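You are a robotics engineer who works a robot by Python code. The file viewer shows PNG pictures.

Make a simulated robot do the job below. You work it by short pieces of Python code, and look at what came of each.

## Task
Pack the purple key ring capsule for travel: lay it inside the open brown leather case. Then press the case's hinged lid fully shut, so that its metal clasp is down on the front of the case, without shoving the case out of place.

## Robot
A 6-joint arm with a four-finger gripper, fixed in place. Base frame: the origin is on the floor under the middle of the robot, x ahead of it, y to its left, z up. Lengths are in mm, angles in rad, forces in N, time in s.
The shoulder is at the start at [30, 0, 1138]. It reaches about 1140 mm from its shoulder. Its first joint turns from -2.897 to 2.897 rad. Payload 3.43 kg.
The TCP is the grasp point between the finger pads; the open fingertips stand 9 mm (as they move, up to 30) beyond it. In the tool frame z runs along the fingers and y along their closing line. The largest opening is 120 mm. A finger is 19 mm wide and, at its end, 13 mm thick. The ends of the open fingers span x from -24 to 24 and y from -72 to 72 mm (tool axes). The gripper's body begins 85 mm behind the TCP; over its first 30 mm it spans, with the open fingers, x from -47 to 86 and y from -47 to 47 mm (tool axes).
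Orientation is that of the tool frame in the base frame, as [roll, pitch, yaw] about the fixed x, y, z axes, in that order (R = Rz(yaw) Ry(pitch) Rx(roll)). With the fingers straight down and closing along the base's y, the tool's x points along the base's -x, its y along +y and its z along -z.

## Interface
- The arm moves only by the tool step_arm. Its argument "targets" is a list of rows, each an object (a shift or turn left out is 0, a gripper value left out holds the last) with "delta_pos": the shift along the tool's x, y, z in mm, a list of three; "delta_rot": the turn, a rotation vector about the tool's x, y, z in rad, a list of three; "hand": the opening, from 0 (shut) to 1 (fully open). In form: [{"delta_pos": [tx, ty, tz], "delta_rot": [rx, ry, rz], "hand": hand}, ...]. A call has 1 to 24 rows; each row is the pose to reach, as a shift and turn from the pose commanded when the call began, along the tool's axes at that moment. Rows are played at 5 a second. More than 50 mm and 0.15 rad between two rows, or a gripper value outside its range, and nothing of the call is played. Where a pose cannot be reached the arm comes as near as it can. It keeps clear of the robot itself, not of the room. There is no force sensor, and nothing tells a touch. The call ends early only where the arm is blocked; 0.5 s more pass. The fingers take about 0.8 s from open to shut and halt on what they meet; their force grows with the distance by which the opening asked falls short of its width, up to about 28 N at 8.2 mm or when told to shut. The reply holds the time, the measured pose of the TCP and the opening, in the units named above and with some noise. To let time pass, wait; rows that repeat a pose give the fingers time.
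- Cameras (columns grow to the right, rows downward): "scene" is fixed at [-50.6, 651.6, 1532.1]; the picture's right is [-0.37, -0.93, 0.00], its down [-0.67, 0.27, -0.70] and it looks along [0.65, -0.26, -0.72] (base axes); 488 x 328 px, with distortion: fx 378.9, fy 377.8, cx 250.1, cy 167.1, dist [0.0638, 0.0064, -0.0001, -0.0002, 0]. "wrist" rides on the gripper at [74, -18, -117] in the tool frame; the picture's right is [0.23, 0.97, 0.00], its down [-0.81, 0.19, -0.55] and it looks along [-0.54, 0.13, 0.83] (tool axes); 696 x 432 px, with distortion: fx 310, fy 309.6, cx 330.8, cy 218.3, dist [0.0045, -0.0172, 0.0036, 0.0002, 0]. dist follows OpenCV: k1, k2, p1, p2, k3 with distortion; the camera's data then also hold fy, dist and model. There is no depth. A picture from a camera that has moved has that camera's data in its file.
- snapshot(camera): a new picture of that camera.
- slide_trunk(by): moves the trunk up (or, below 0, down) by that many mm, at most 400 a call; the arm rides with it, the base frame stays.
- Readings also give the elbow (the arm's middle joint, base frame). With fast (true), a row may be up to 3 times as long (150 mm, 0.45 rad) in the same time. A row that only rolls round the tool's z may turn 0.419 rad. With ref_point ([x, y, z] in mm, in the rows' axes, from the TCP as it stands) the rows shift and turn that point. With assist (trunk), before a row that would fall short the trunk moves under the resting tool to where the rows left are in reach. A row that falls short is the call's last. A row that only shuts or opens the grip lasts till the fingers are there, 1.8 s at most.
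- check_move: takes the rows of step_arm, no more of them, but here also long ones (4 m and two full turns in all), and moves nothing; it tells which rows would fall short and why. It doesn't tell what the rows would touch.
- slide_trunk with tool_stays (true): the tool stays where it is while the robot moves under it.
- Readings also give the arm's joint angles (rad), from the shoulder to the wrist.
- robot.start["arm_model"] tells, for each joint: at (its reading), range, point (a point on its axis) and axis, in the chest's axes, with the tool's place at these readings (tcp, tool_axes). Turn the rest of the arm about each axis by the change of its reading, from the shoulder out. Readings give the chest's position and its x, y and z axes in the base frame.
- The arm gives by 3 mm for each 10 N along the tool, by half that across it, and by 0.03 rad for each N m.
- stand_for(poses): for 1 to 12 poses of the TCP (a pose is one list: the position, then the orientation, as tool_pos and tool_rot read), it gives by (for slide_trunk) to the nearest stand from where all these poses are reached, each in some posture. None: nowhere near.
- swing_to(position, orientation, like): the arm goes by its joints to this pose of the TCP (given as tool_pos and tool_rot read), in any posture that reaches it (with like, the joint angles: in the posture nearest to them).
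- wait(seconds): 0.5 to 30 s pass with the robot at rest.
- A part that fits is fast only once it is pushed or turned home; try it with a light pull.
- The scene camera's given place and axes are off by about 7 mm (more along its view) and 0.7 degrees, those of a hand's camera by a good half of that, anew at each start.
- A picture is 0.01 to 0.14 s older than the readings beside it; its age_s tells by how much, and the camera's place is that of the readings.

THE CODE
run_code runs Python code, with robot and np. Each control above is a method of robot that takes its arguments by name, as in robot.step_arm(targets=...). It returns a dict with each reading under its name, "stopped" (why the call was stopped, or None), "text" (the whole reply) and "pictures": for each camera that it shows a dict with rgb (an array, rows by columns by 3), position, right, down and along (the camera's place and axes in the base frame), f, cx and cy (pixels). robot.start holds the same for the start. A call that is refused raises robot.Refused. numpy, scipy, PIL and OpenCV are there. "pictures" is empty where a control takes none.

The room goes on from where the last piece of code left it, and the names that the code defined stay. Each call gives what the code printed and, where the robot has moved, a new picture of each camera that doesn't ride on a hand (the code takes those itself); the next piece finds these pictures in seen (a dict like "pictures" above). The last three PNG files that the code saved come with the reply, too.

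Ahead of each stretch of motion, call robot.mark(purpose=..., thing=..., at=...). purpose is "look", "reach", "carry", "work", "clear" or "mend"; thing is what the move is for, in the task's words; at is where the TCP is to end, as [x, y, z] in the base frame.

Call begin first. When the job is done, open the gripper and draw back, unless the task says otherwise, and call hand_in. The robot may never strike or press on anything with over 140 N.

Request:
begin()

```text
The code runs in /workdir/runs/start0.
t: 0.0
tool_pos: [531.4, 122.6, 1065.5]
tool_rot: [-3.14, -0.001, 3.141]
grip_width: 119.7
joint angles: [-0.239, 0.255, 0.0, 2.21, 0.0, 1.569, 0.237]
elbow: [133.2, 25.7, 1538.4]
trunk travel left (down, up): [-125.0, 415.0]
chest position: [2.6, 1.0, 1138.0]
chest axes: [[1.0, 0.0004, -0.0024], [-0.0004, 1.0, -0.0011], [0.0024, 0.0011, 1.0]]
at 0 s; pictures: scene
```

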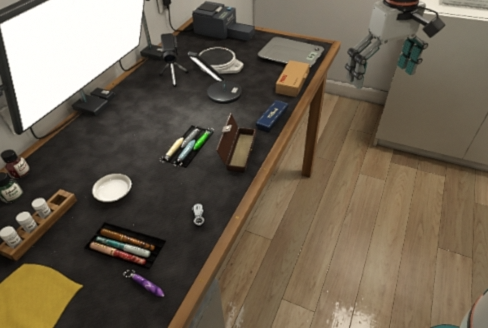

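```python
import numpy as np, cv2
from PIL import Image
print({k:(v if k!='pictures' else list(v.keys())) for k,v in robot.start.items()})
s=robot.snapshot(camera="scene")
w=robot.snapshot(camera="wrist")
for r in (s,w):
    for k,p in r['pictures'].items():
        print(k,{a:b for a,b in p.items() if a!='rgb'})
S0=s['pictures']['scene']; W0=w['pictures']['wrist']
Image.fromarray(S0['rgb']).resize((1464,984),Image.BICUBIC).save('scene0.png')
Image.fromarray(W0['rgb']).resize((1392,864),Image.BICUBIC).save('wrist0.png')
```

```text
{'stopped': None, 'text': 't: 0.0\ntool_pos: [531.4, 122.6, 1065.5]\ntool_rot: [-3.14, -0.001, 3.141]\ngrip_width: 119.7\njoint angles: [-0.239, 0.255, 0.0, 2.21, 0.0, 1.569, 0.237]\nelbow: [133.2, 25.7, 1538.4]\ntrunk travel left (down, up): [-125.0, 415.0]\nchest position: [2.6, 1.0, 1138.0]\nchest axes: [[1.0, 0.0004, -0.0024], [-0.0004, 1.0, -0.0011], [0.0024, 0.0011, 1.0]]', 't': 0.0, 'tool_pos': [531.4, 122.6, 1065.5], 'tool_rot': [-3.14, -0.001, 3.141], 'grip_width': 119.7, 'joint angles': [-0.239, 0.255, 0.0, 2.21, 0.0, 1.569, 0.237], 'elbow': [133.2, 25.7, 1538.4], 'trunk travel left (down, up)': [-125.0, 415.0], 'chest position': [2.6, 1.0, 1138.0], 'chest axes': [[1.0, 0.0004, -0.0024], [-0.0004, 1.0, -0.0011], [0.0024, 0.0011, 1.0]], 'pictures': ['scene', 'wrist'], 'arm_model': {'at': [-0.23841, 0.25482, 0.0, 2.20924, -0.00035, 1.5694, 0.23789], 'range': [[-2.86234, 2.86234], [-0.90757, 1.46608], [0.0, 0.0], [0.48869, 2.9147], [-2.86234, 2.86234], [-2.00713, 2.00713], [-3.00197, 3.00197]], 'point': [[27.6, -1.1, -174.2], [27.2, -1.3, 0.8], [57.5, 6.0, 121.7], [128.1, 23.0, 403.7], [428.3, 96.1, 175.6], [525.5, 119.7, 175.9], [525.7, 119.8, 110.9]], 'axis': [[0.0024, 0.0011, -1.0], [0.0, 0.0, 0.0], [0.0, 0.0, 0.0], [0.0, 0.0, 0.0],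 [0.9717, 0.2362, 0.0026], [-0.2361, 0.9717, 0.0002], [0.0039, 0.0012, -1.0]], 'slides': [False, False, False, False, False, False, False], 'tcp': [526.4, 120.0, -67.1], 'tool_axes': [[-1.0, -0.0005, -0.0039], [-0.0005, 1.0, 0.0012], [0.0039, 0.0012, -1.0]]}}
scene {'position': array([ -50.6,  651.6, 1532.1]), 'right': array([-0.3721, -0.9282,  0.    ]), 'down': array([-0.6655,  0.2668, -0.6971]), 'along': array([ 0.6471, -0.2594, -0.717 ]), 'f': 378.9, 'cx': 250.1, 'cy': 167.1, 'fy': 377.8, 'dist': array([ 0.0638,  0.0064, -0.0001, -0.0002,  0.    ]), 'model': 'radial', 'age_s': 0.033}
wrist {'position': array([ 457.9,  104.9, 1182.8]), 'right': array([-0.2309,  0.9729,  0.001 ]), 'down': array([0.8112, 0.192 , 0.5524]), 'along': array([ 0.5374,  0.1283, -0.8336]), 'f': 310.0, 'cx': 330.8, 'cy': 218.3, 'fy': 309.6, 'dist': array([ 0.0045, -0.0172,  0.0036,  0.0002,  0.    ]), 'model': 'radial', 'age_s': 0.023}
at 0 s; pictures: scene0.png, wrist0.png
```

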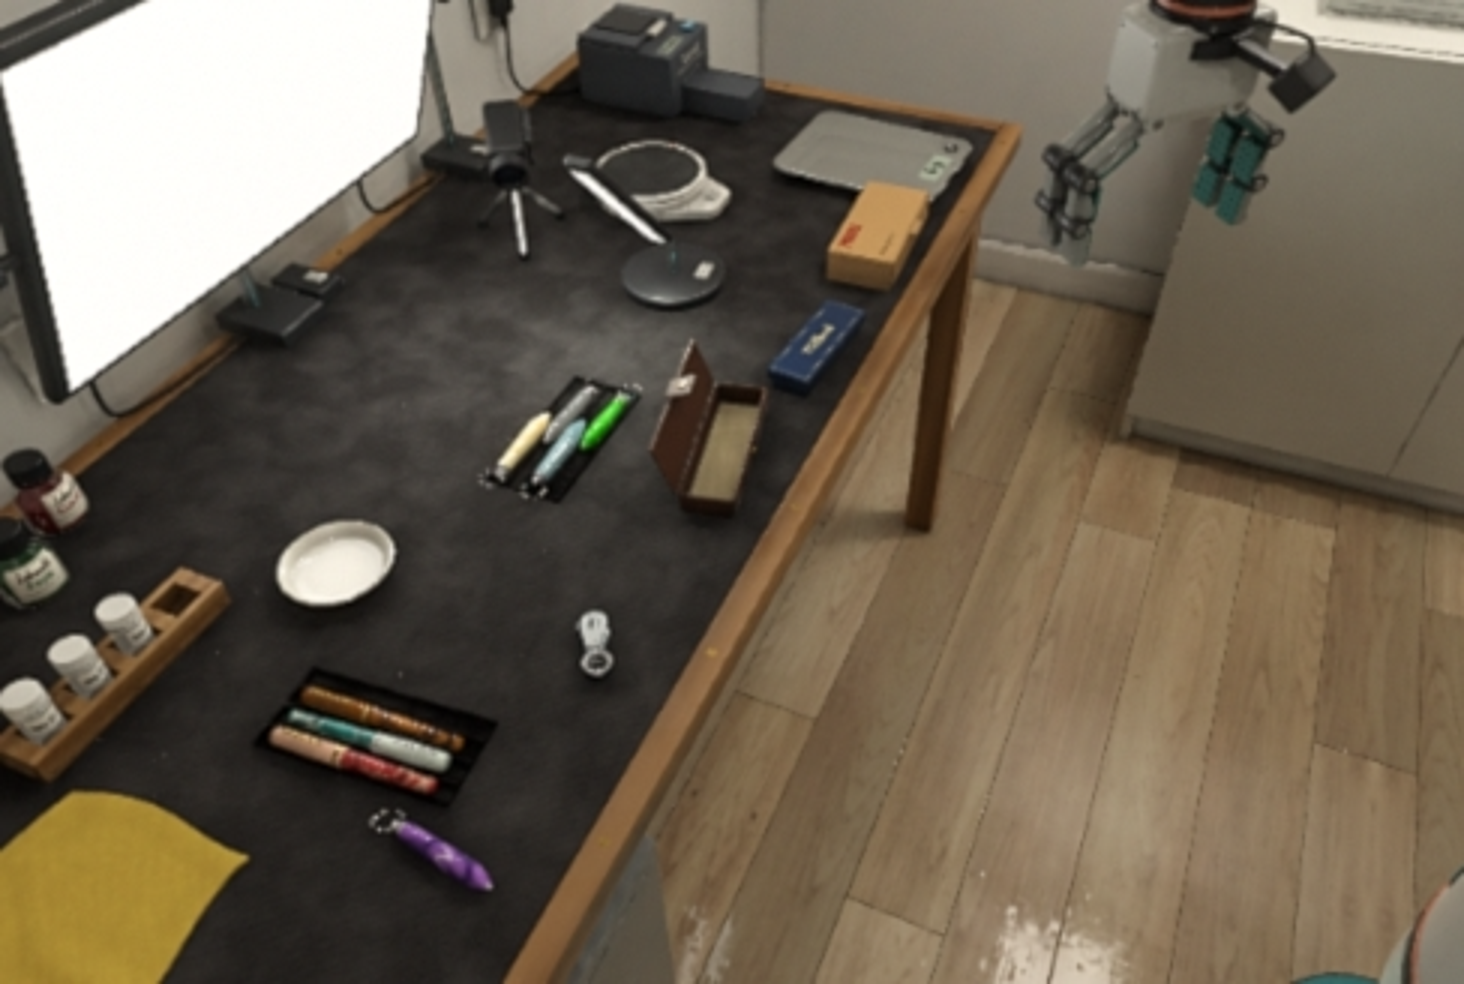

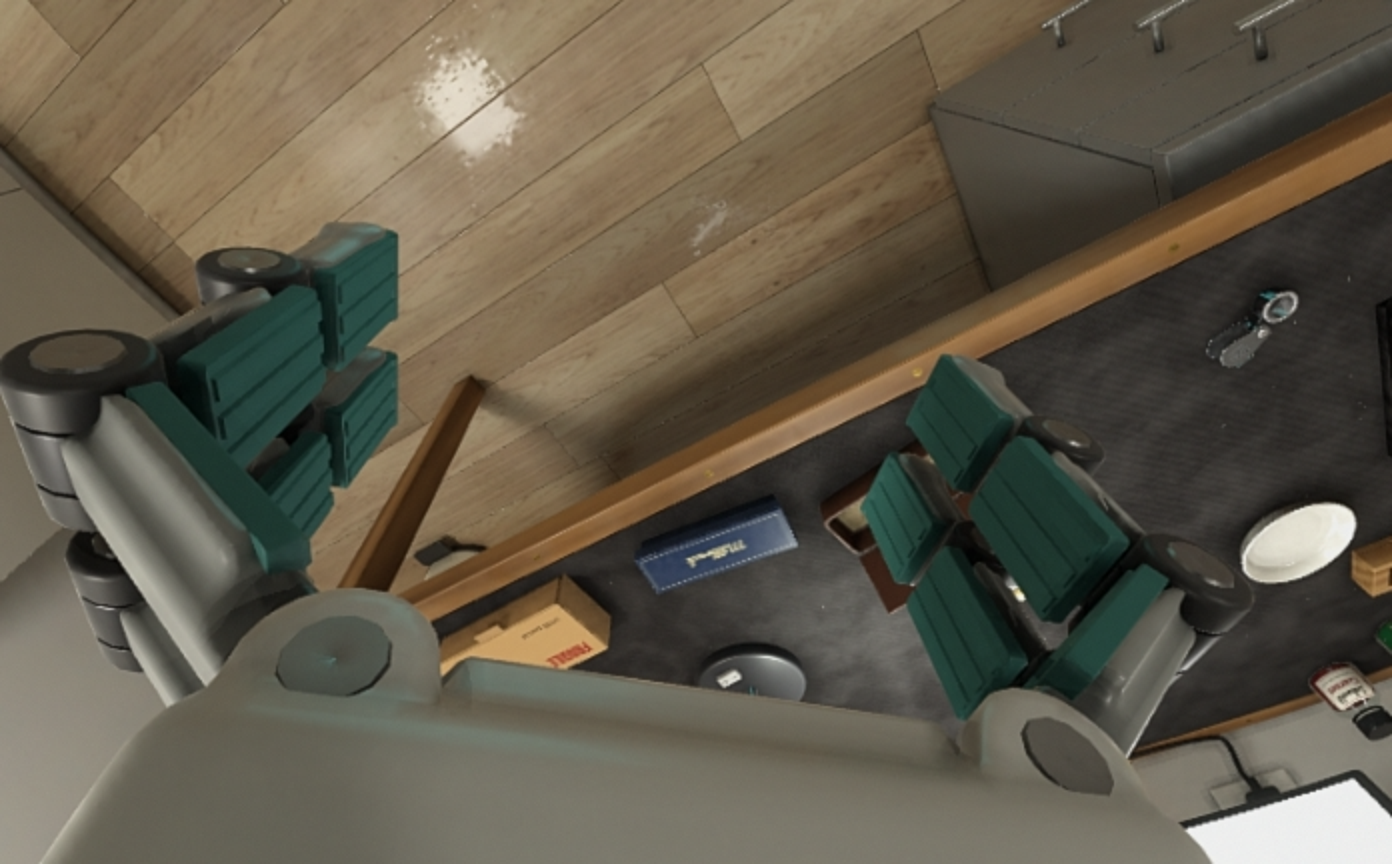

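```python
from scipy.spatial.transform import Rotation as Rot
def K(p): return np.array([[p['f'],0,p['cx']],[0,p['fy'],p['cy']],[0,0,1.]])
def Rc(p): return np.array([p['right'],p['down'],p['along']],float)
def ray(p,u,v):
    x=cv2.undistortPoints(np.array([[[u,v]]],float),K(p),np.array(p['dist'],float))[0,0]
    d=Rc(p).T@np.array([x[0],x[1],1]); return np.array(p['position'],float),d/np.linalg.norm(d)
def onz(p,u,v,z):
    o,d=ray(p,u,v); return o+d*(z-o[2])/d[2]
def proj(p,P):
    P=np.atleast_2d(np.array(P,float)); c=(P-np.array(p['position']))@Rc(p).T
    return cv2.projectPoints(c,np.zeros(3),np.zeros(3),K(p),np.array(p['dist'],float))[0][:,0]
def tri(obs):
    A=np.zeros((3,3));b=np.zeros(3);rs=[]
    for p,u,v in obs:
        o,d=ray(p,u,v);M=np.eye(3)-np.outer(d,d);A+=M;b+=M@o;rs.append((o,M))
    X=np.linalg.solve(A,b); return X,[round(float(np.linalg.norm(M@(X-o))),1) for o,M in rs]
def crop(p,x0,y0,x1,y1,s,name,gamma=1.0,pts=None,grid=10):
    im=p['rgb'][y0:y1,x0:x1].astype(float)/255
    im=(im**gamma*255).astype(np.uint8)
    im=cv2.resize(im,None,fx=s,fy=s,interpolation=cv2.INTER_CUBIC)
    if grid:
        for x in range((x0//grid+1)*grid,x1,grid):
            X=int((x-x0+.5)*s); cv2.line(im,(X,0),(X,8),(255,255,0),1); cv2.putText(im,str(x),(X-12,20),0,0.4,(255,255,0),1)
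        for y in range((y0//grid+1)*grid,y1,grid):
            Y=int((y-y0+.5)*s); cv2.line(im,(0,Y),(8,Y),(255,255,0),1); cv2.putText(im,str(y),(10,Y+4),0,0.4,(255,255,0),1)
    if pts is not None:
        for q in pts:
            cv2.circle(im,(int((q[0]-x0+.5)*s),int((q[1]-y0+.5)*s)),3,(255,0,0),-1)
    Image.fromarray(im).save(name)
def avg(cam,n=6):
    ps=[robot.snapshot(camera=cam)['pictures'][cam] for i in range(n)]
    p=dict(ps[-1]); p['rgb']=np.mean([q['rgb'] for q in ps],0).round().astype(np.uint8)
    for k in ('position','right','down','along'): p[k]=np.mean([q[k] for q in ps],0)
    return p
S0=avg('scene');W0=avg('wrist')
crop(S0,180,85,310,240,7,'a.png',0.7)
crop(W0,290,130,696,350,3,'b.png',0.7,grid=20)
crop(S0,80,200,220,310,8,'c.png',0.7)
```

```text
at 0 s; pictures: a.png, b.png, c.png
```

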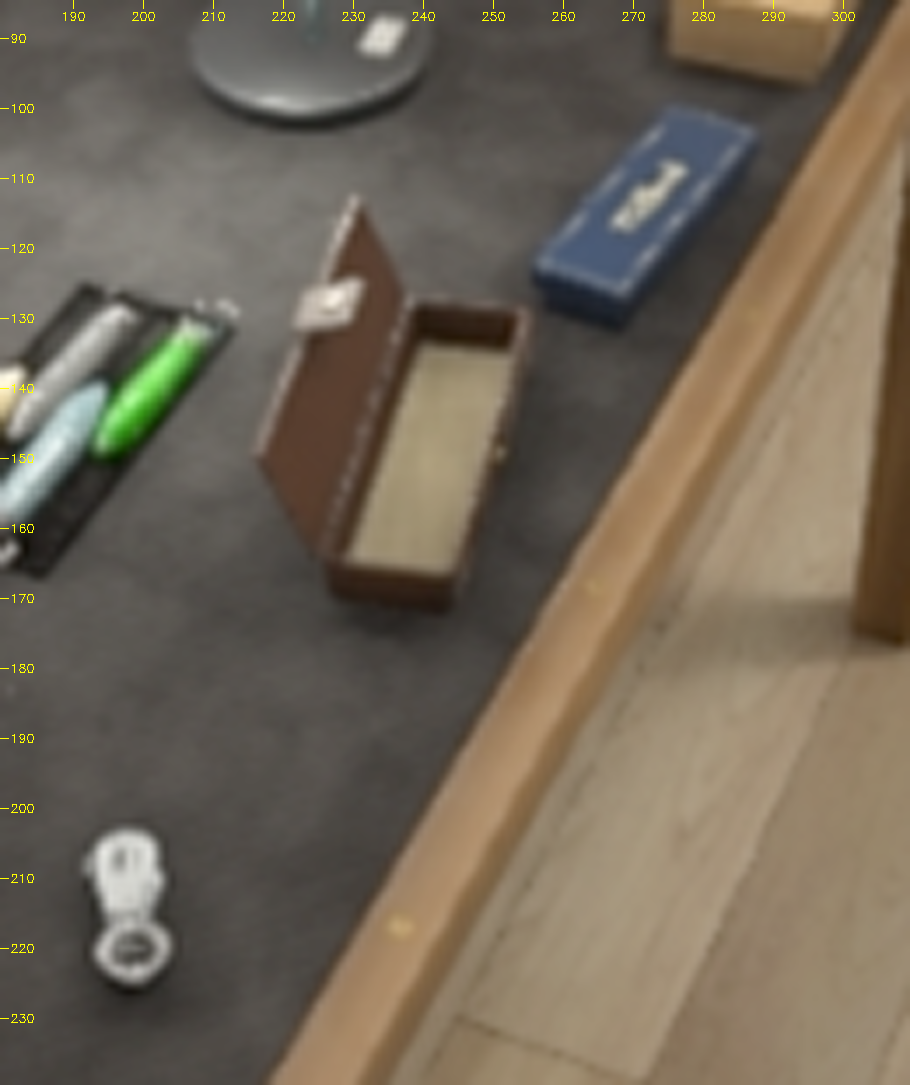

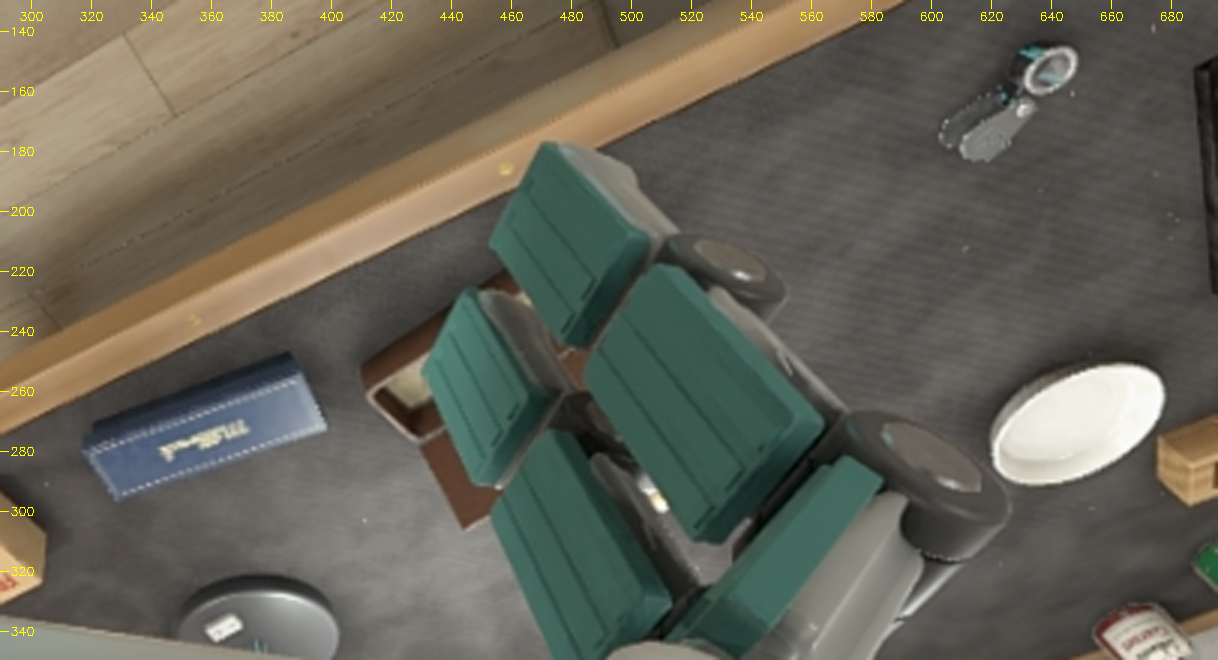

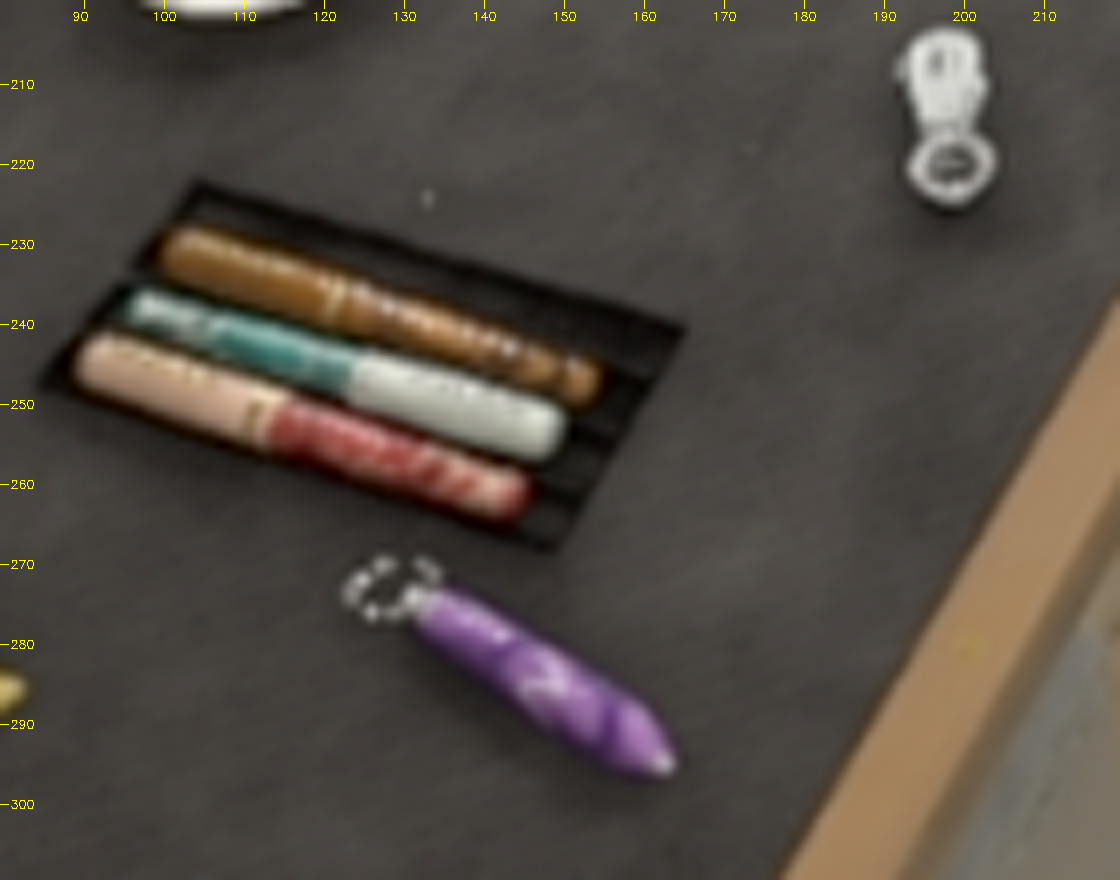

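```python
np.set_printoptions(precision=1,suppress=True)
pairs={'screw1':((236.6,216.9),(587,123.5)),'screw2':((264.3,168.5),(458.3,185.7)),'screw3':((286.5,129.5),(354.3,236.3)),
'loupe':((198.3,220),(639.5,153)),'case far front top':((254.8,129.3),(411,260)),'case far hinge':((238,127.5),(429,276.5)),'lid far tip':((230.3,112.8),(444.5,306)),
'blue1':((255.5,123.3),(398.5,271.5)),'blue2':((275.7,99.8),(328,296)),'blue3':((287.7,103.5),(317.5,279.5)),'lampsw':((234,89.7),(364.3,338.7))}
for k,(a,b) in pairs.items(): print(k,*tri([(S0,*a),(W0,*b)]))
```

```text
screw1 [495.  470.4 763.9] [1.4, 1.4]
screw2 [622.  340.3 767.4] [2.0, 2.0]
screw3 [744.8 212.7 774.2] [1.9, 1.9]
loupe [511.9 562.8 775. ] [0.2, 0.2]
case far front top [758.  312.3 794.2] [0.2, 0.2]
case far hinge [785.7 356.1 793.7] [0.6, 0.6]
lid far tip [798.4 373.8 844.5] [0.2, 0.2]
blue1 [784.3 299.9 795.2] [1.6, 1.6]
blue2 [863.  196.3 801.7] [1.2, 1.2]
blue3 [827.9 170.  802.9] [0.6, 0.6]
lampsw [977.6 298.2 792.8] [0.3, 0.3]
at 0 s; pictures: none, as the robot has not moved
```

```python
for k,(u,v,z) in {'nf':(244.7,166,791),'nh':(226.5,165,791),'fh':(238,127.5,791),'ff':(254.8,129.3,791),'nfb':(243.8,171.5,765),'nhb':(226.8,170.7,765),'lidfar':(230.3,112.8,842),'lidnear':(216.3,150,842),
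'cap tip':(163,295,772),'cap neck':(132.5,274.8,772),'ring':(128.3,273,766),'ringend':(123,273.5,766),'tray1':(149,268.5,765),'tray2':(84.5,247.5,765),'tray3':(165,240.5,772),'capL':(146,289,772),'capR':(150,280.5,772)}.items(): print(k,onz(S0,u,v,z))
crop(S0,205,105,265,180,14,'a.png',0.6,grid=5)
crop(S0,115,260,170,305,18,'b.png',0.7,grid=5)
```

```text
nf [627.7 395.6 791. ]
nh [649.8 440.5 791. ]
fh [788. 355. 791.]
ff [761.2 310.9 791. ]
nfb [632.3 396.8 765. ]
nhb [652.9 439.8 765. ]
lidfar [801.7 372.8 842. ]
lidnear [664.6 461.6 842. ]
cap tip [356.3 684.4 772. ]
cap neck [426.7 735.3 772. ]
ring [438.4 743.7 766. ]
ringend [441.6 754.5 766. ]
tray1 [432.6 700.  765. ]
tray2 [542.8 825.9 765. ]
tray3 [486.3 651.1 772. ]
capL [383.  714.6 772. ]
capR [399.  703.1 772. ]
at 0 s; pictures: a.png, b.png
```

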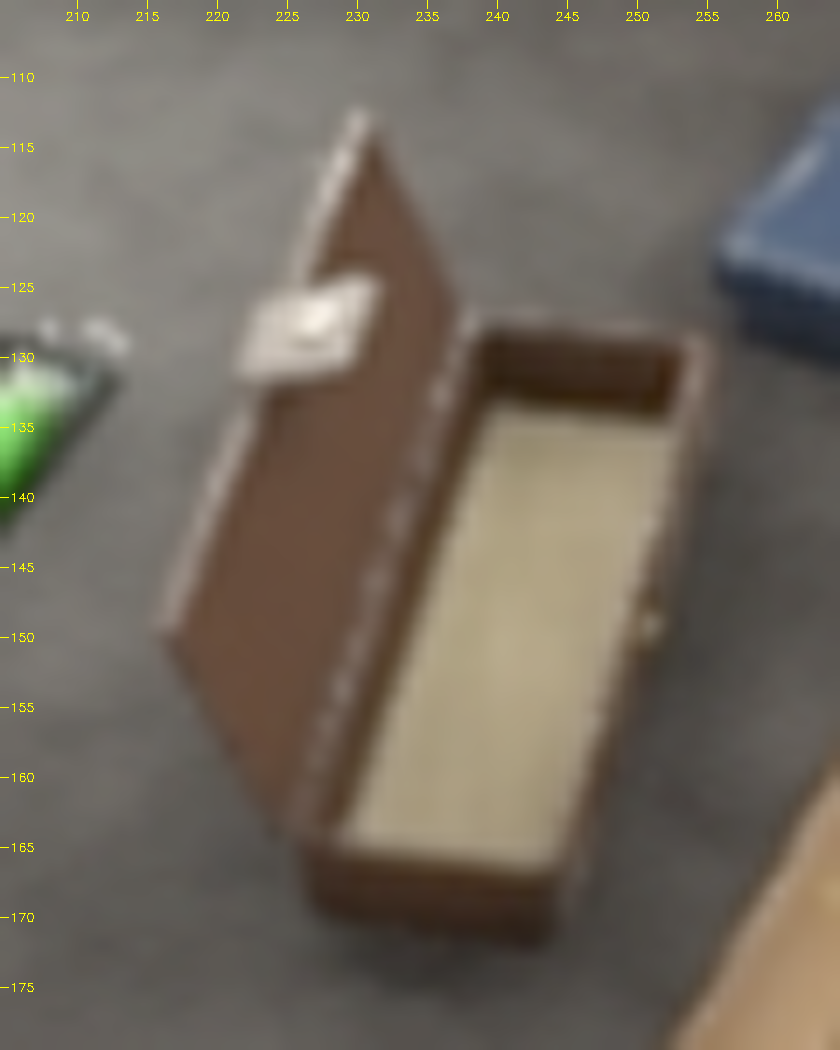

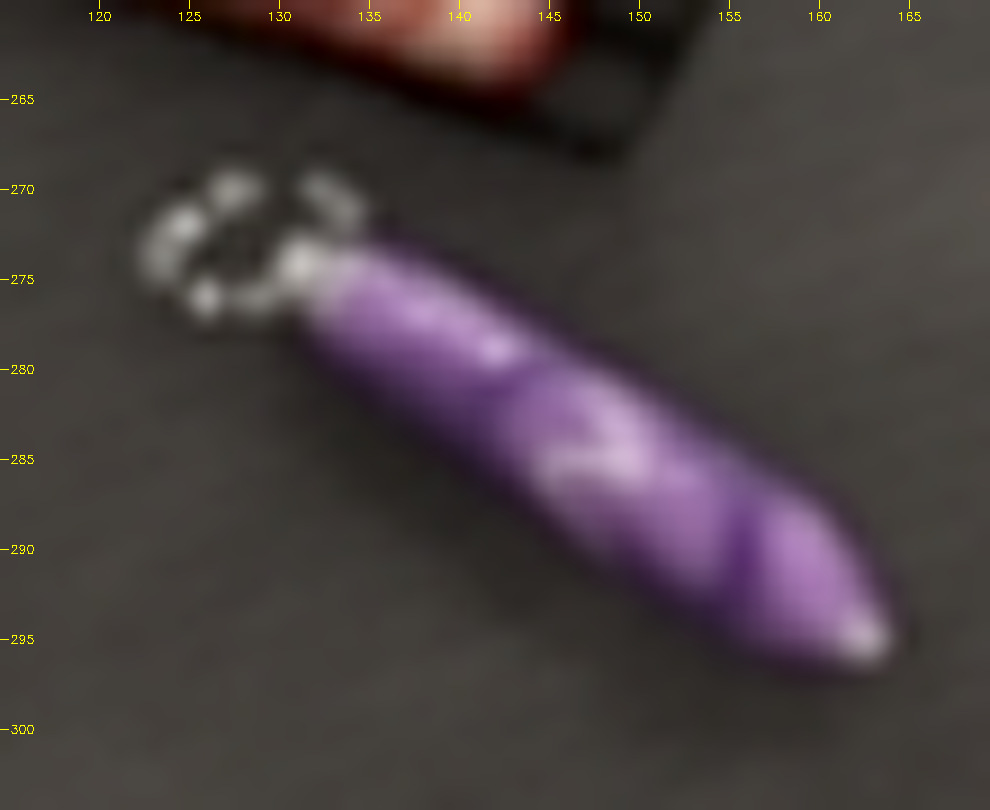

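```python
from scipy.spatial.transform import Slerp
def Rdown(head_deg,roll_deg=0,pitch_deg=0):
    # head: direction of tool -x in the base; roll about tool x; pitch about tool y
    return Rot.from_euler('z',head_deg,degrees=True)*Rot.from_matrix(np.diag([-1.,1,-1]))*Rot.from_euler('x',roll_deg,degrees=True)*Rot.from_euler('y',pitch_deg,degrees=True)
cmd={'p':np.array(robot.start['tool_pos'],float),'R':Rot.from_euler('xyz',robot.start['tool_rot']),'h':1.0}
def rows_of(poses):
    return [{'delta_pos':[float(x) for x in cmd['R'].inv().apply(np.array(p)-cmd['p'])],'delta_rot':[float(x) for x in (cmd['R'].inv()*R).as_rotvec()],'hand':float(h)} for p,R,h in poses]
last={}
def play(poses):
    r=robot.step_arm(targets=rows_of(poses))
    p,R,h=poses[-1]; cmd.update(p=np.array(p,float),R=R,h=h); last.update(r)
    print(r['text']); print('stopped',r['stopped'],'| cmd',cmd['p'],'err',np.array(r['tool_pos'])-cmd['p'],'roterr mrad',1000*(R.inv()*Rot.from_euler('xyz',r['tool_rot'])).as_rotvec())
    return r
def ease(t): return 0.5*t+0.5*(3*t*t-2*t**3)
def seg(p,R,h,n,via=None,frm=None,e=ease):
    p0,R0,h0=frm if frm else (cmd['p'],cmd['R'],cmd['h'])
    p0=np.array(p0,float);p=np.array(p,float); sl=Slerp([0,1],Rot.concatenate([R0,R])); out=[]
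    for i in range(1,n+1):
        t=min(1,e(i/n))
        q=p0+(p-p0)*t if via is None else (1-t)**2*p0+2*t*(1-t)*np.array(via,float)+t*t*p
        out.append((q,sl(t),h0+(h-h0)*t))
    return out
def steps(poses):
    ps=[(cmd['p'],cmd['R'],cmd['h'])]+poses
    return max(np.linalg.norm(a[0]-b[0]) for a,b in zip(ps,ps[1:])),max((a[1].inv()*b[1]).magnitude() for a,b in zip(ps,ps[1:]))
R0=Rot.from_euler('xyz',robot.start['tool_rot']); P0=np.array(robot.start['tool_pos'])
camT={'pos':R0.inv().apply(W0['position']-P0),'R':Rc(W0)@R0.as_matrix()}
print(camT['pos'],np.round(camT['R'],4).tolist())
def vcam(p,R):
    c=dict(W0); c['position']=np.array(p)+R.apply(camT['pos']); M=camT['R']@R.as_matrix().T
    c['right'],c['down'],c['along']=M; return c
Wt=vcam([0,0,0],Rot.identity())
case0=np.array([[627.7,395.6,791],[649.8,440.5,791],[788,355,791],[761.2,310.9,791],[801.7,372.8,842],[664.6,461.6,842]])
for p,hd in (([505,330,985],12),([490,380,975],16),([480,420,960],18),([520,400,960],15)):
    print(p,hd,proj(vcam(p,Rdown(hd)),case0).tolist())
cap0=np.array([[356.3,684.4,772],[426.7,735.3,772],[441.6,754.5,766]])
print(proj(vcam([391,710,880],Rdown(36)),cap0))
# fingertip corners in tool frame (open)
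def ony(p,u,v,y,ax=1):
    o,d=ray(p,u,v); return o+d*(y-o[ax])/d[ax]
for (u,v,y) in ((472,177,60),(453,210,60),(446,227,60),(430,252,60),(199,116,-60),(199,160,-60),(199,177,-60),(199,211,-60),(481,245,60),(505,210,60)): print(u,v,ony(Wt,u,v,y))
print(robot.check_move(targets=rows_of([([490,380,975],Rdown(16),1),([391,710,880],Rdown(36),.4),([391,710,795],Rdown(36),.4),([600,500,920],Rdown(0),.4),([707,375,800],Rdown(-32),.4),([750,440,860],Rdown(-32),0)]))['text'])
```

```text
[  73.6  -17.9 -117.2] [[0.2315, 0.9728, -0.0023], [-0.8105, 0.1916, -0.5535], [-0.5382, 0.1299, 0.8329]]
[505, 330, 985] 12 [[336.00426161542634, 223.69230180400402], [359.8478183570152, 248.70233572563794], [262.19765690253325, 296.4855646993976], [237.63620725057177, 274.6484934663551], [264.6736924673313, 335.93023034635615], [373.02756294827265, 290.5970614598044]]
[490, 380, 975] 16 [[284.5024041782436, 220.6691444411392], [309.9302081577656, 248.07576295367343], [209.1221098219541, 292.6541241798283], [182.32526508037756, 268.5319059528314], [206.52349359334184, 333.95464073774593], [317.96328864473924, 292.00773891920545]]
[480, 420, 960] 18 [[242.19338674044826, 217.6999136375863], [270.51947745770906, 247.43828383134667], [165.91773955486354, 291.63266626582146], [135.9086256947486, 265.5137117342896], [159.13786272482383, 335.41056243746675], [274.79623634708645, 294.151958858684]]
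[520, 400, 960] 15 [[279.0811388710043, 201.45692509532276], [307.7414426160194, 232.17656815919685], [200.5786284574066, 283.4402079413703], [170.49430453619152, 257.03122377586703], [197.30835706477052, 327.30977377963285], [316.74598850847633, 278.81486553167895]]
[[345.1  74.1]
 [317.6 186.3]
 [319.9 207.7]]
472 177 [27.5 60.  11.8]
453 210 [ 8.5 60.  12.7]
446 227 [-0.9 60.  11. ]
430 252 [-19.6  60.   13.2]
199 116 [ 29.3 -60.    5.7]
199 160 [ 10.2 -60.    6. ]
199 177 [  1.9 -60.    6.1]
199 211 [-16.4 -60.    6.4]
481 245 [ 11.1  60.  -18.1]
505 210 [ 28.9  60.  -18.9]
every row is in reach
at 0 s; pictures: scene
```

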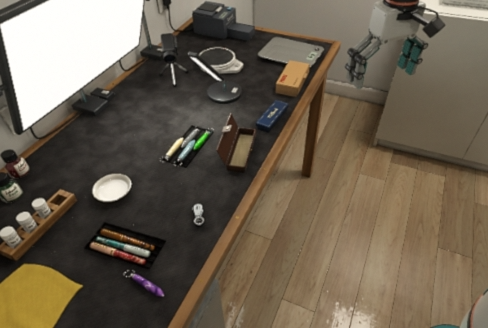

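```python
robot.mark(purpose="reach",thing="purple key ring capsule",at=[391,710,880])
ps=seg([495,335,985],Rdown(13),1.0,7); print(steps(ps))
play(ps)
W1=avg('wrist');S1=avg('scene')
Image.fromarray(W1['rgb']).resize((1392,864),Image.BICUBIC).save('a.png')
crop(W1,210,200,400,345,7,'b.png',0.7)
```

```text
(np.float64(40.9111235028392), 0.04045783197924225)
t: 2.5
tool_pos: [493.9, 339.0, 989.5]
tool_rot: [-3.141, 0.002, -2.915]
grip_width: 119.7
joint angles: [-0.63, 0.494, 0.0, 2.353, 0.0, 1.566, 0.405]
elbow: [189.8, 114.3, 1504.6]
joints allow a turn about the tool's z of: [2.618, -3.316]
trunk travel left (down, up): [-125.0, 415.0]
chest position: [2.7, 2.5, 1138.4]
chest axes: [[1.0, 0.0001, -0.0024], [-0.0001, 1.0, -0.0021], [0.0024, 0.0021, 1.0]]
stopped None | cmd [495. 335. 985.] err [-1.1  4.   4.5] roterr mrad [ 0.6 -2.   0.3]
at 3 s; pictures: scene, a.png, b.png
```

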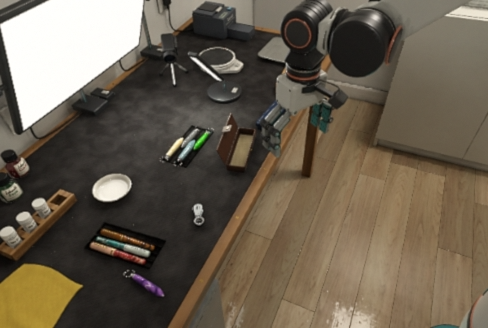

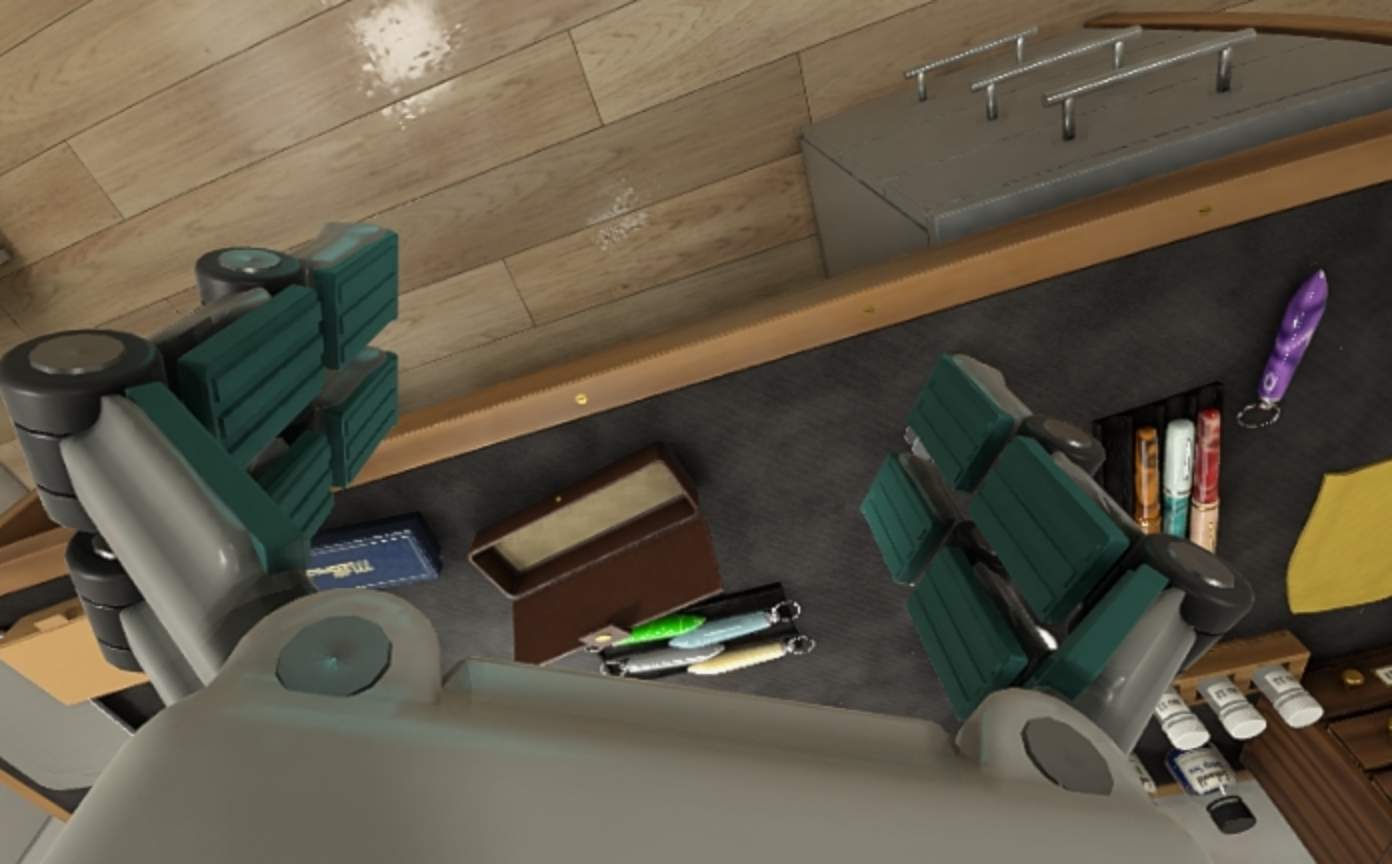

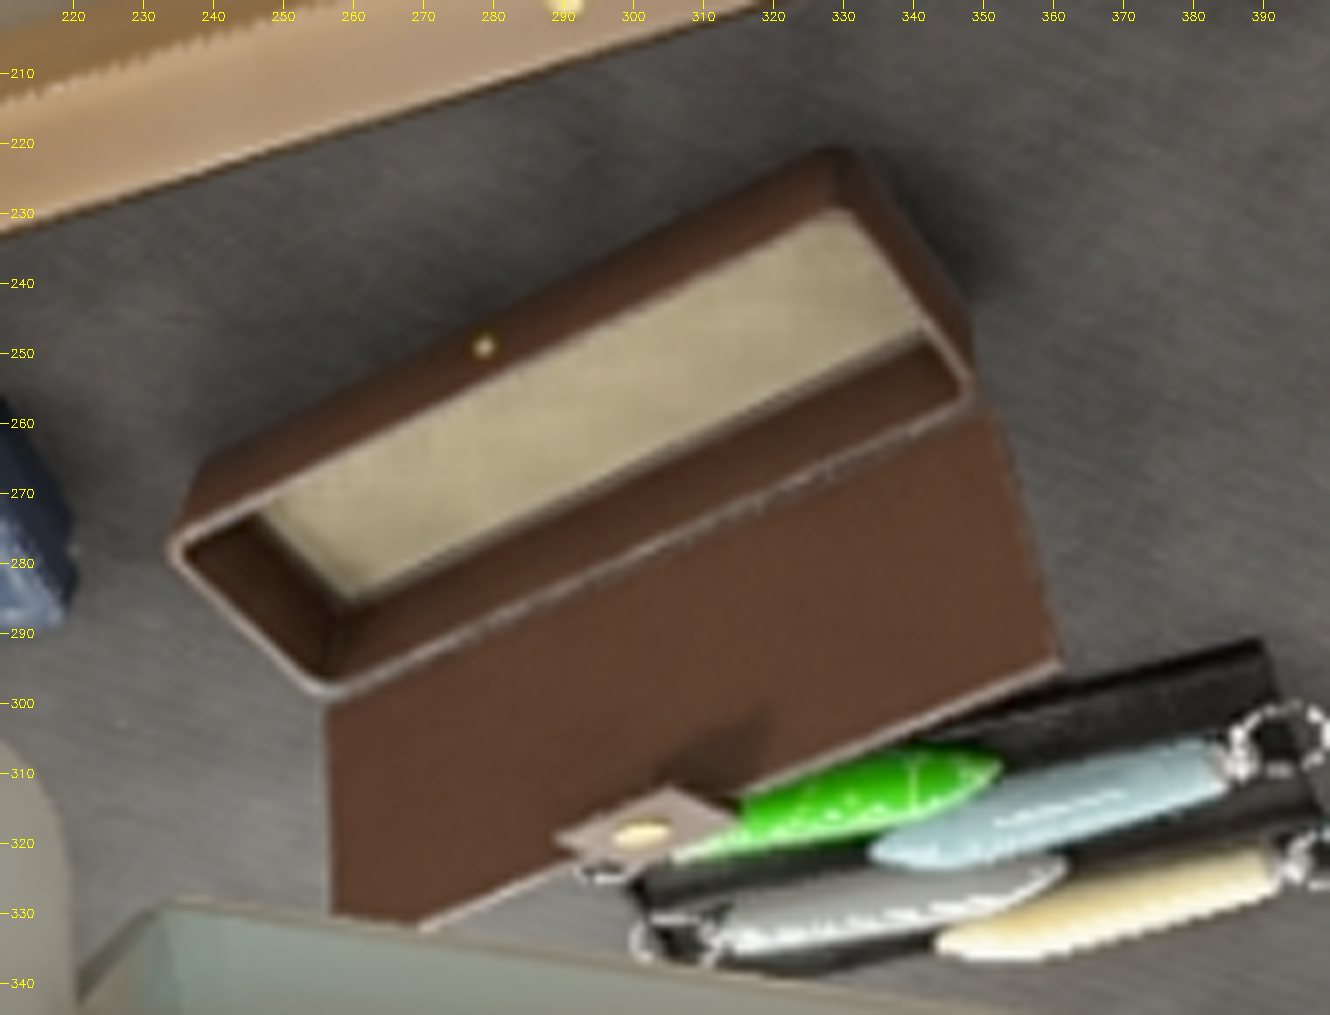

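```python
crop(W1,590,90,696,230,7,'a.png',0.7)
crop(S1,240,20,380,180,6,'b.png',0.8)
for k,o in {'screw2':[(S0,264.3,168.5),(W0,458.3,185.7),(W1,290.3,199.5)],'screw1':[(S0,236.6,216.9),(W0,587,123.5),(W1,434.3,154.7)],'screw0':[(S0,200.7,280),(W1,602,105)],
 'stud':[(S0,250.8,149),(W1,278.7,249)],'claspstud':[(S0,227,127.3),(W1,301,318.5)],'lidnear':[(S0,216.3,149.5),(W1,361,294.5)],
 'ff':[(S0,254.8,129.3),(W0,411,260),(W1,233.5,278)],'fh':[(S0,238,127.5),(W0,429,276.5),(W1,255,299)],'nh':[(S0,226.5,165),(W1,349,256)],'nf':[(S0,244.7,166.5),(W1,330,227)],
 'clasp1':[(S0,231.5,124.3),(W1,289,319.5)],'clasp2':[(S0,229.5,130.3),(W1,305,312)],
 'captip':[(S0,162.6,294.8),(W1,660.5,136.5)],'capneck':[(S0,131.3,274.2),(W1,633.5,202)]}.items(): print(k,*tri(o))
```

```text
screw2 [622.2 342.2 767.7] [3.3, 1.8, 3.4]
screw1 [494.7 471.2 764.6] [2.0, 1.4, 1.6]
screw0 [366.1 602.1 760.6] [1.2, 1.2]
stud [680.7 356.5 795.7] [0.5, 0.5]
claspstud [722.1 410.1 857.7] [1.6, 1.6]
lidnear [662.2 462.  845.7] [0.3, 0.3]
ff [758.1 314.9 794.1] [2.6, 2.3, 4.6]
fh [785.5 357.4 794. ] [1.4, 1.3, 2.3]
nh [649.  441.9 795.4] [2.5, 2.5]
nf [618.7 399.2 799.2] [0.3, 0.3]
clasp1 [724.6 395.9 862.3] [1.5, 1.5]
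clasp2 [705.8 408.6 860. ] [1.1, 1.1]
captip [359.3 685.6 769.1] [0.7, 0.7]
capneck [431.5 737.8 768. ] [0.2, 0.2]
at 3 s; pictures: a.png, b.png
```

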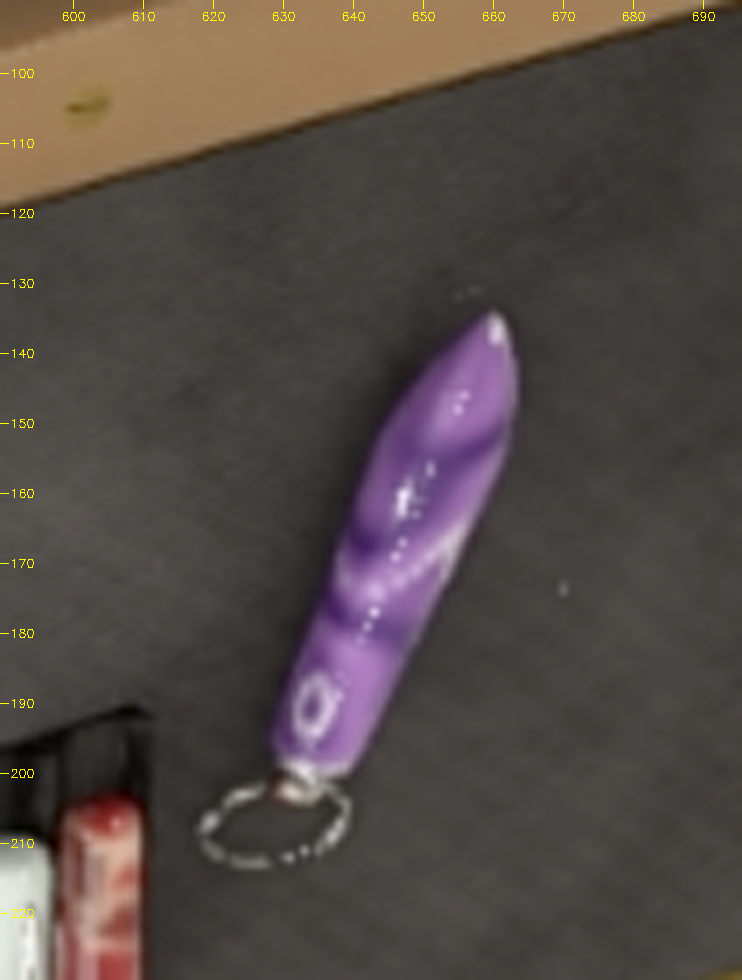

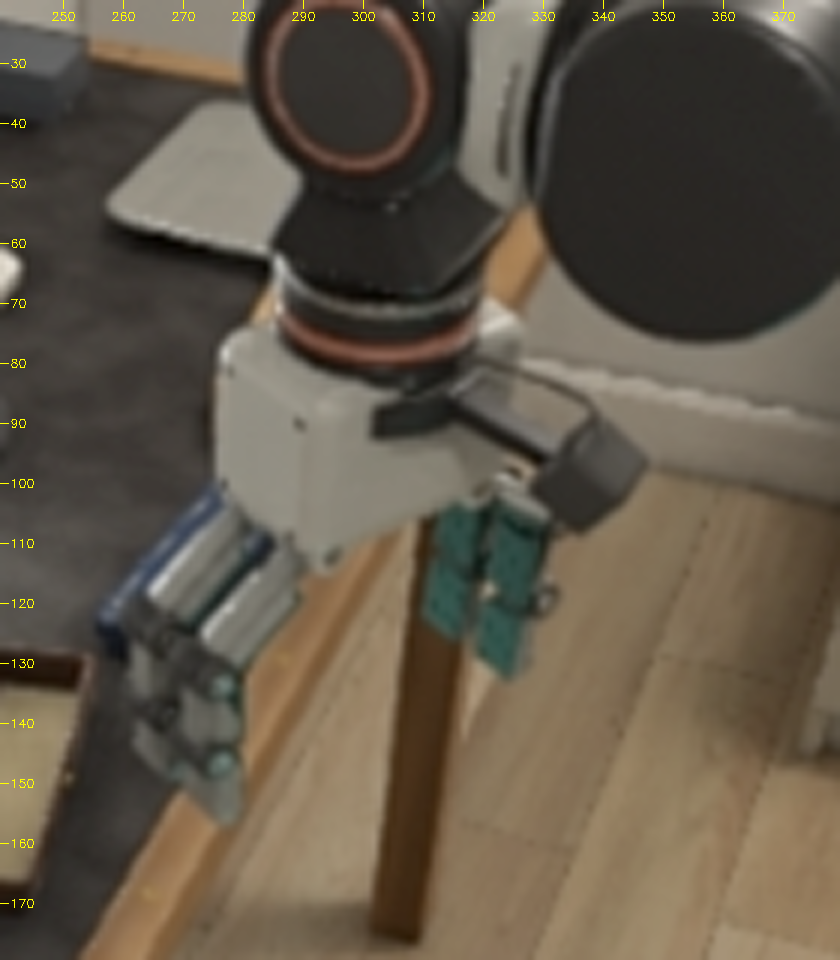

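```python
robot.mark(purpose="reach",thing="purple key ring capsule",at=[390,708,860])
off=np.array([-1.1,4,4.5])
ps=seg(np.array([390,708,860])-off,Rdown(36),38/120,12,via=[420,640,960]); print(steps(ps))
play(ps)
W2=avg('wrist');S2=avg('scene')
Image.fromarray(W2['rgb']).resize((1392,864),Image.BICUBIC).save('a.png')
crop(S2,40,140,260,328,5,'b.png',0.7)
```

```text
(np.float64(47.864724871267036), 0.04158287344016587)
t: 5.4
tool_pos: [391.1, 704.2, 859.6]
tool_rot: [-3.141, -0.001, -2.514]
grip_width: 38.2
joint angles: [-1.098, 1.103, 0.0, 2.18, 0.0, 1.567, 0.471]
elbow: [196.7, 331.1, 1326.6]
joints allow a turn about the tool's z of: [2.443, -3.491]
trunk travel left (down, up): [-125.0, 415.0]
chest position: [2.7, 4.6, 1137.6]
chest axes: [[1.0, 0.0, -0.0021], [0.0, 1.0, -0.0042], [0.0021, 0.0042, 1.0]]
stopped None | cmd [391.1 704.  855.5] err [0.  0.2 4.1] roterr mrad [0.6 1.  0.7]
at 5 s; pictures: scene, a.png, b.png
```

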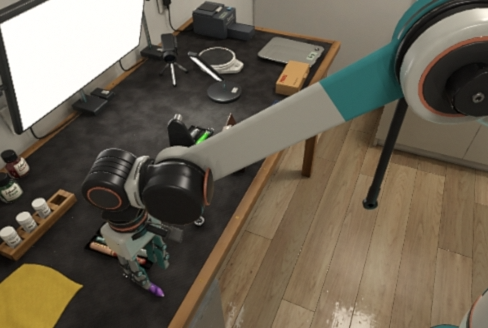

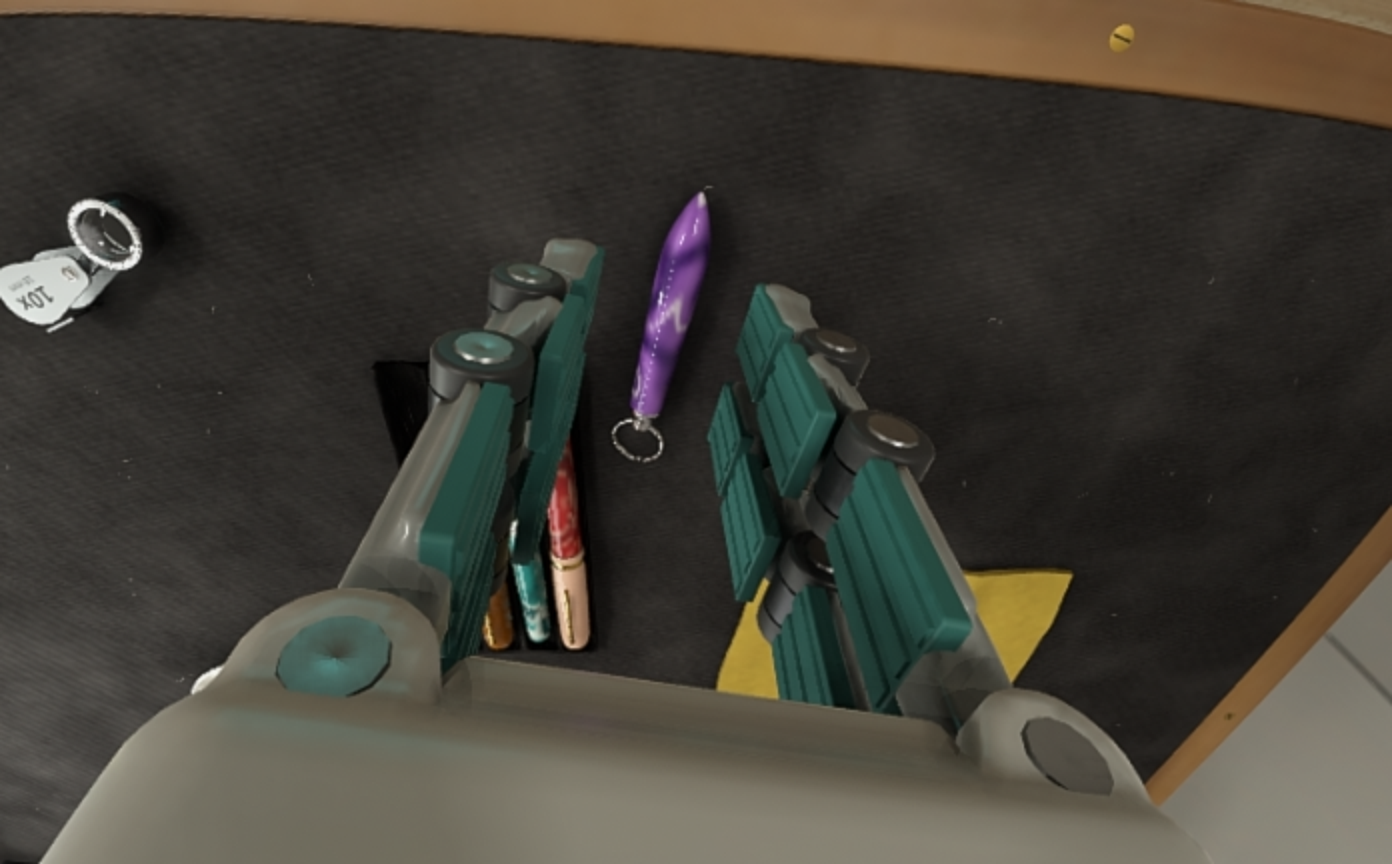

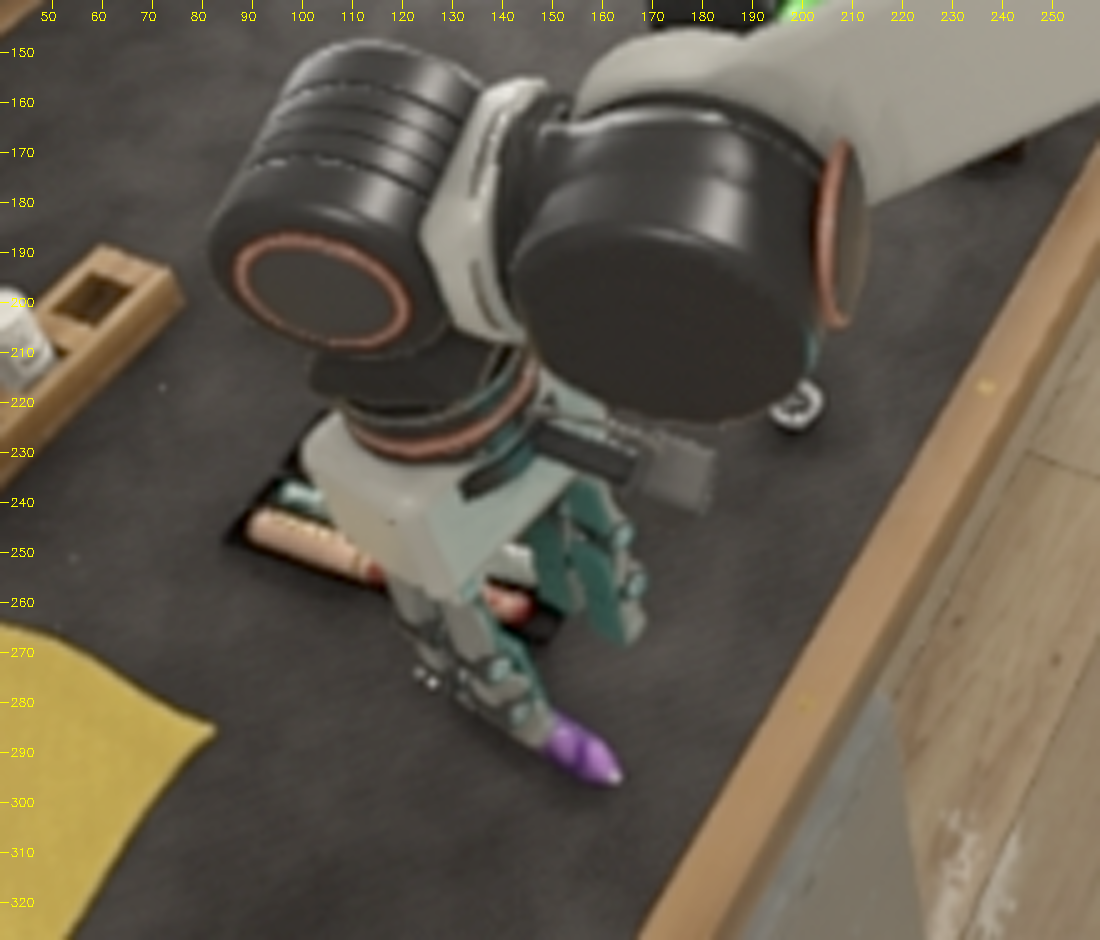

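```python
crop(W2,260,85,420,245,7,'a.png',0.7)
crop(W1,140,100,220,260,7,'b.png',0.7)
crop(W1,420,165,520,300,8,'c.png',0.7)
```

```text
at 5 s; pictures: a.png, b.png, c.png
```

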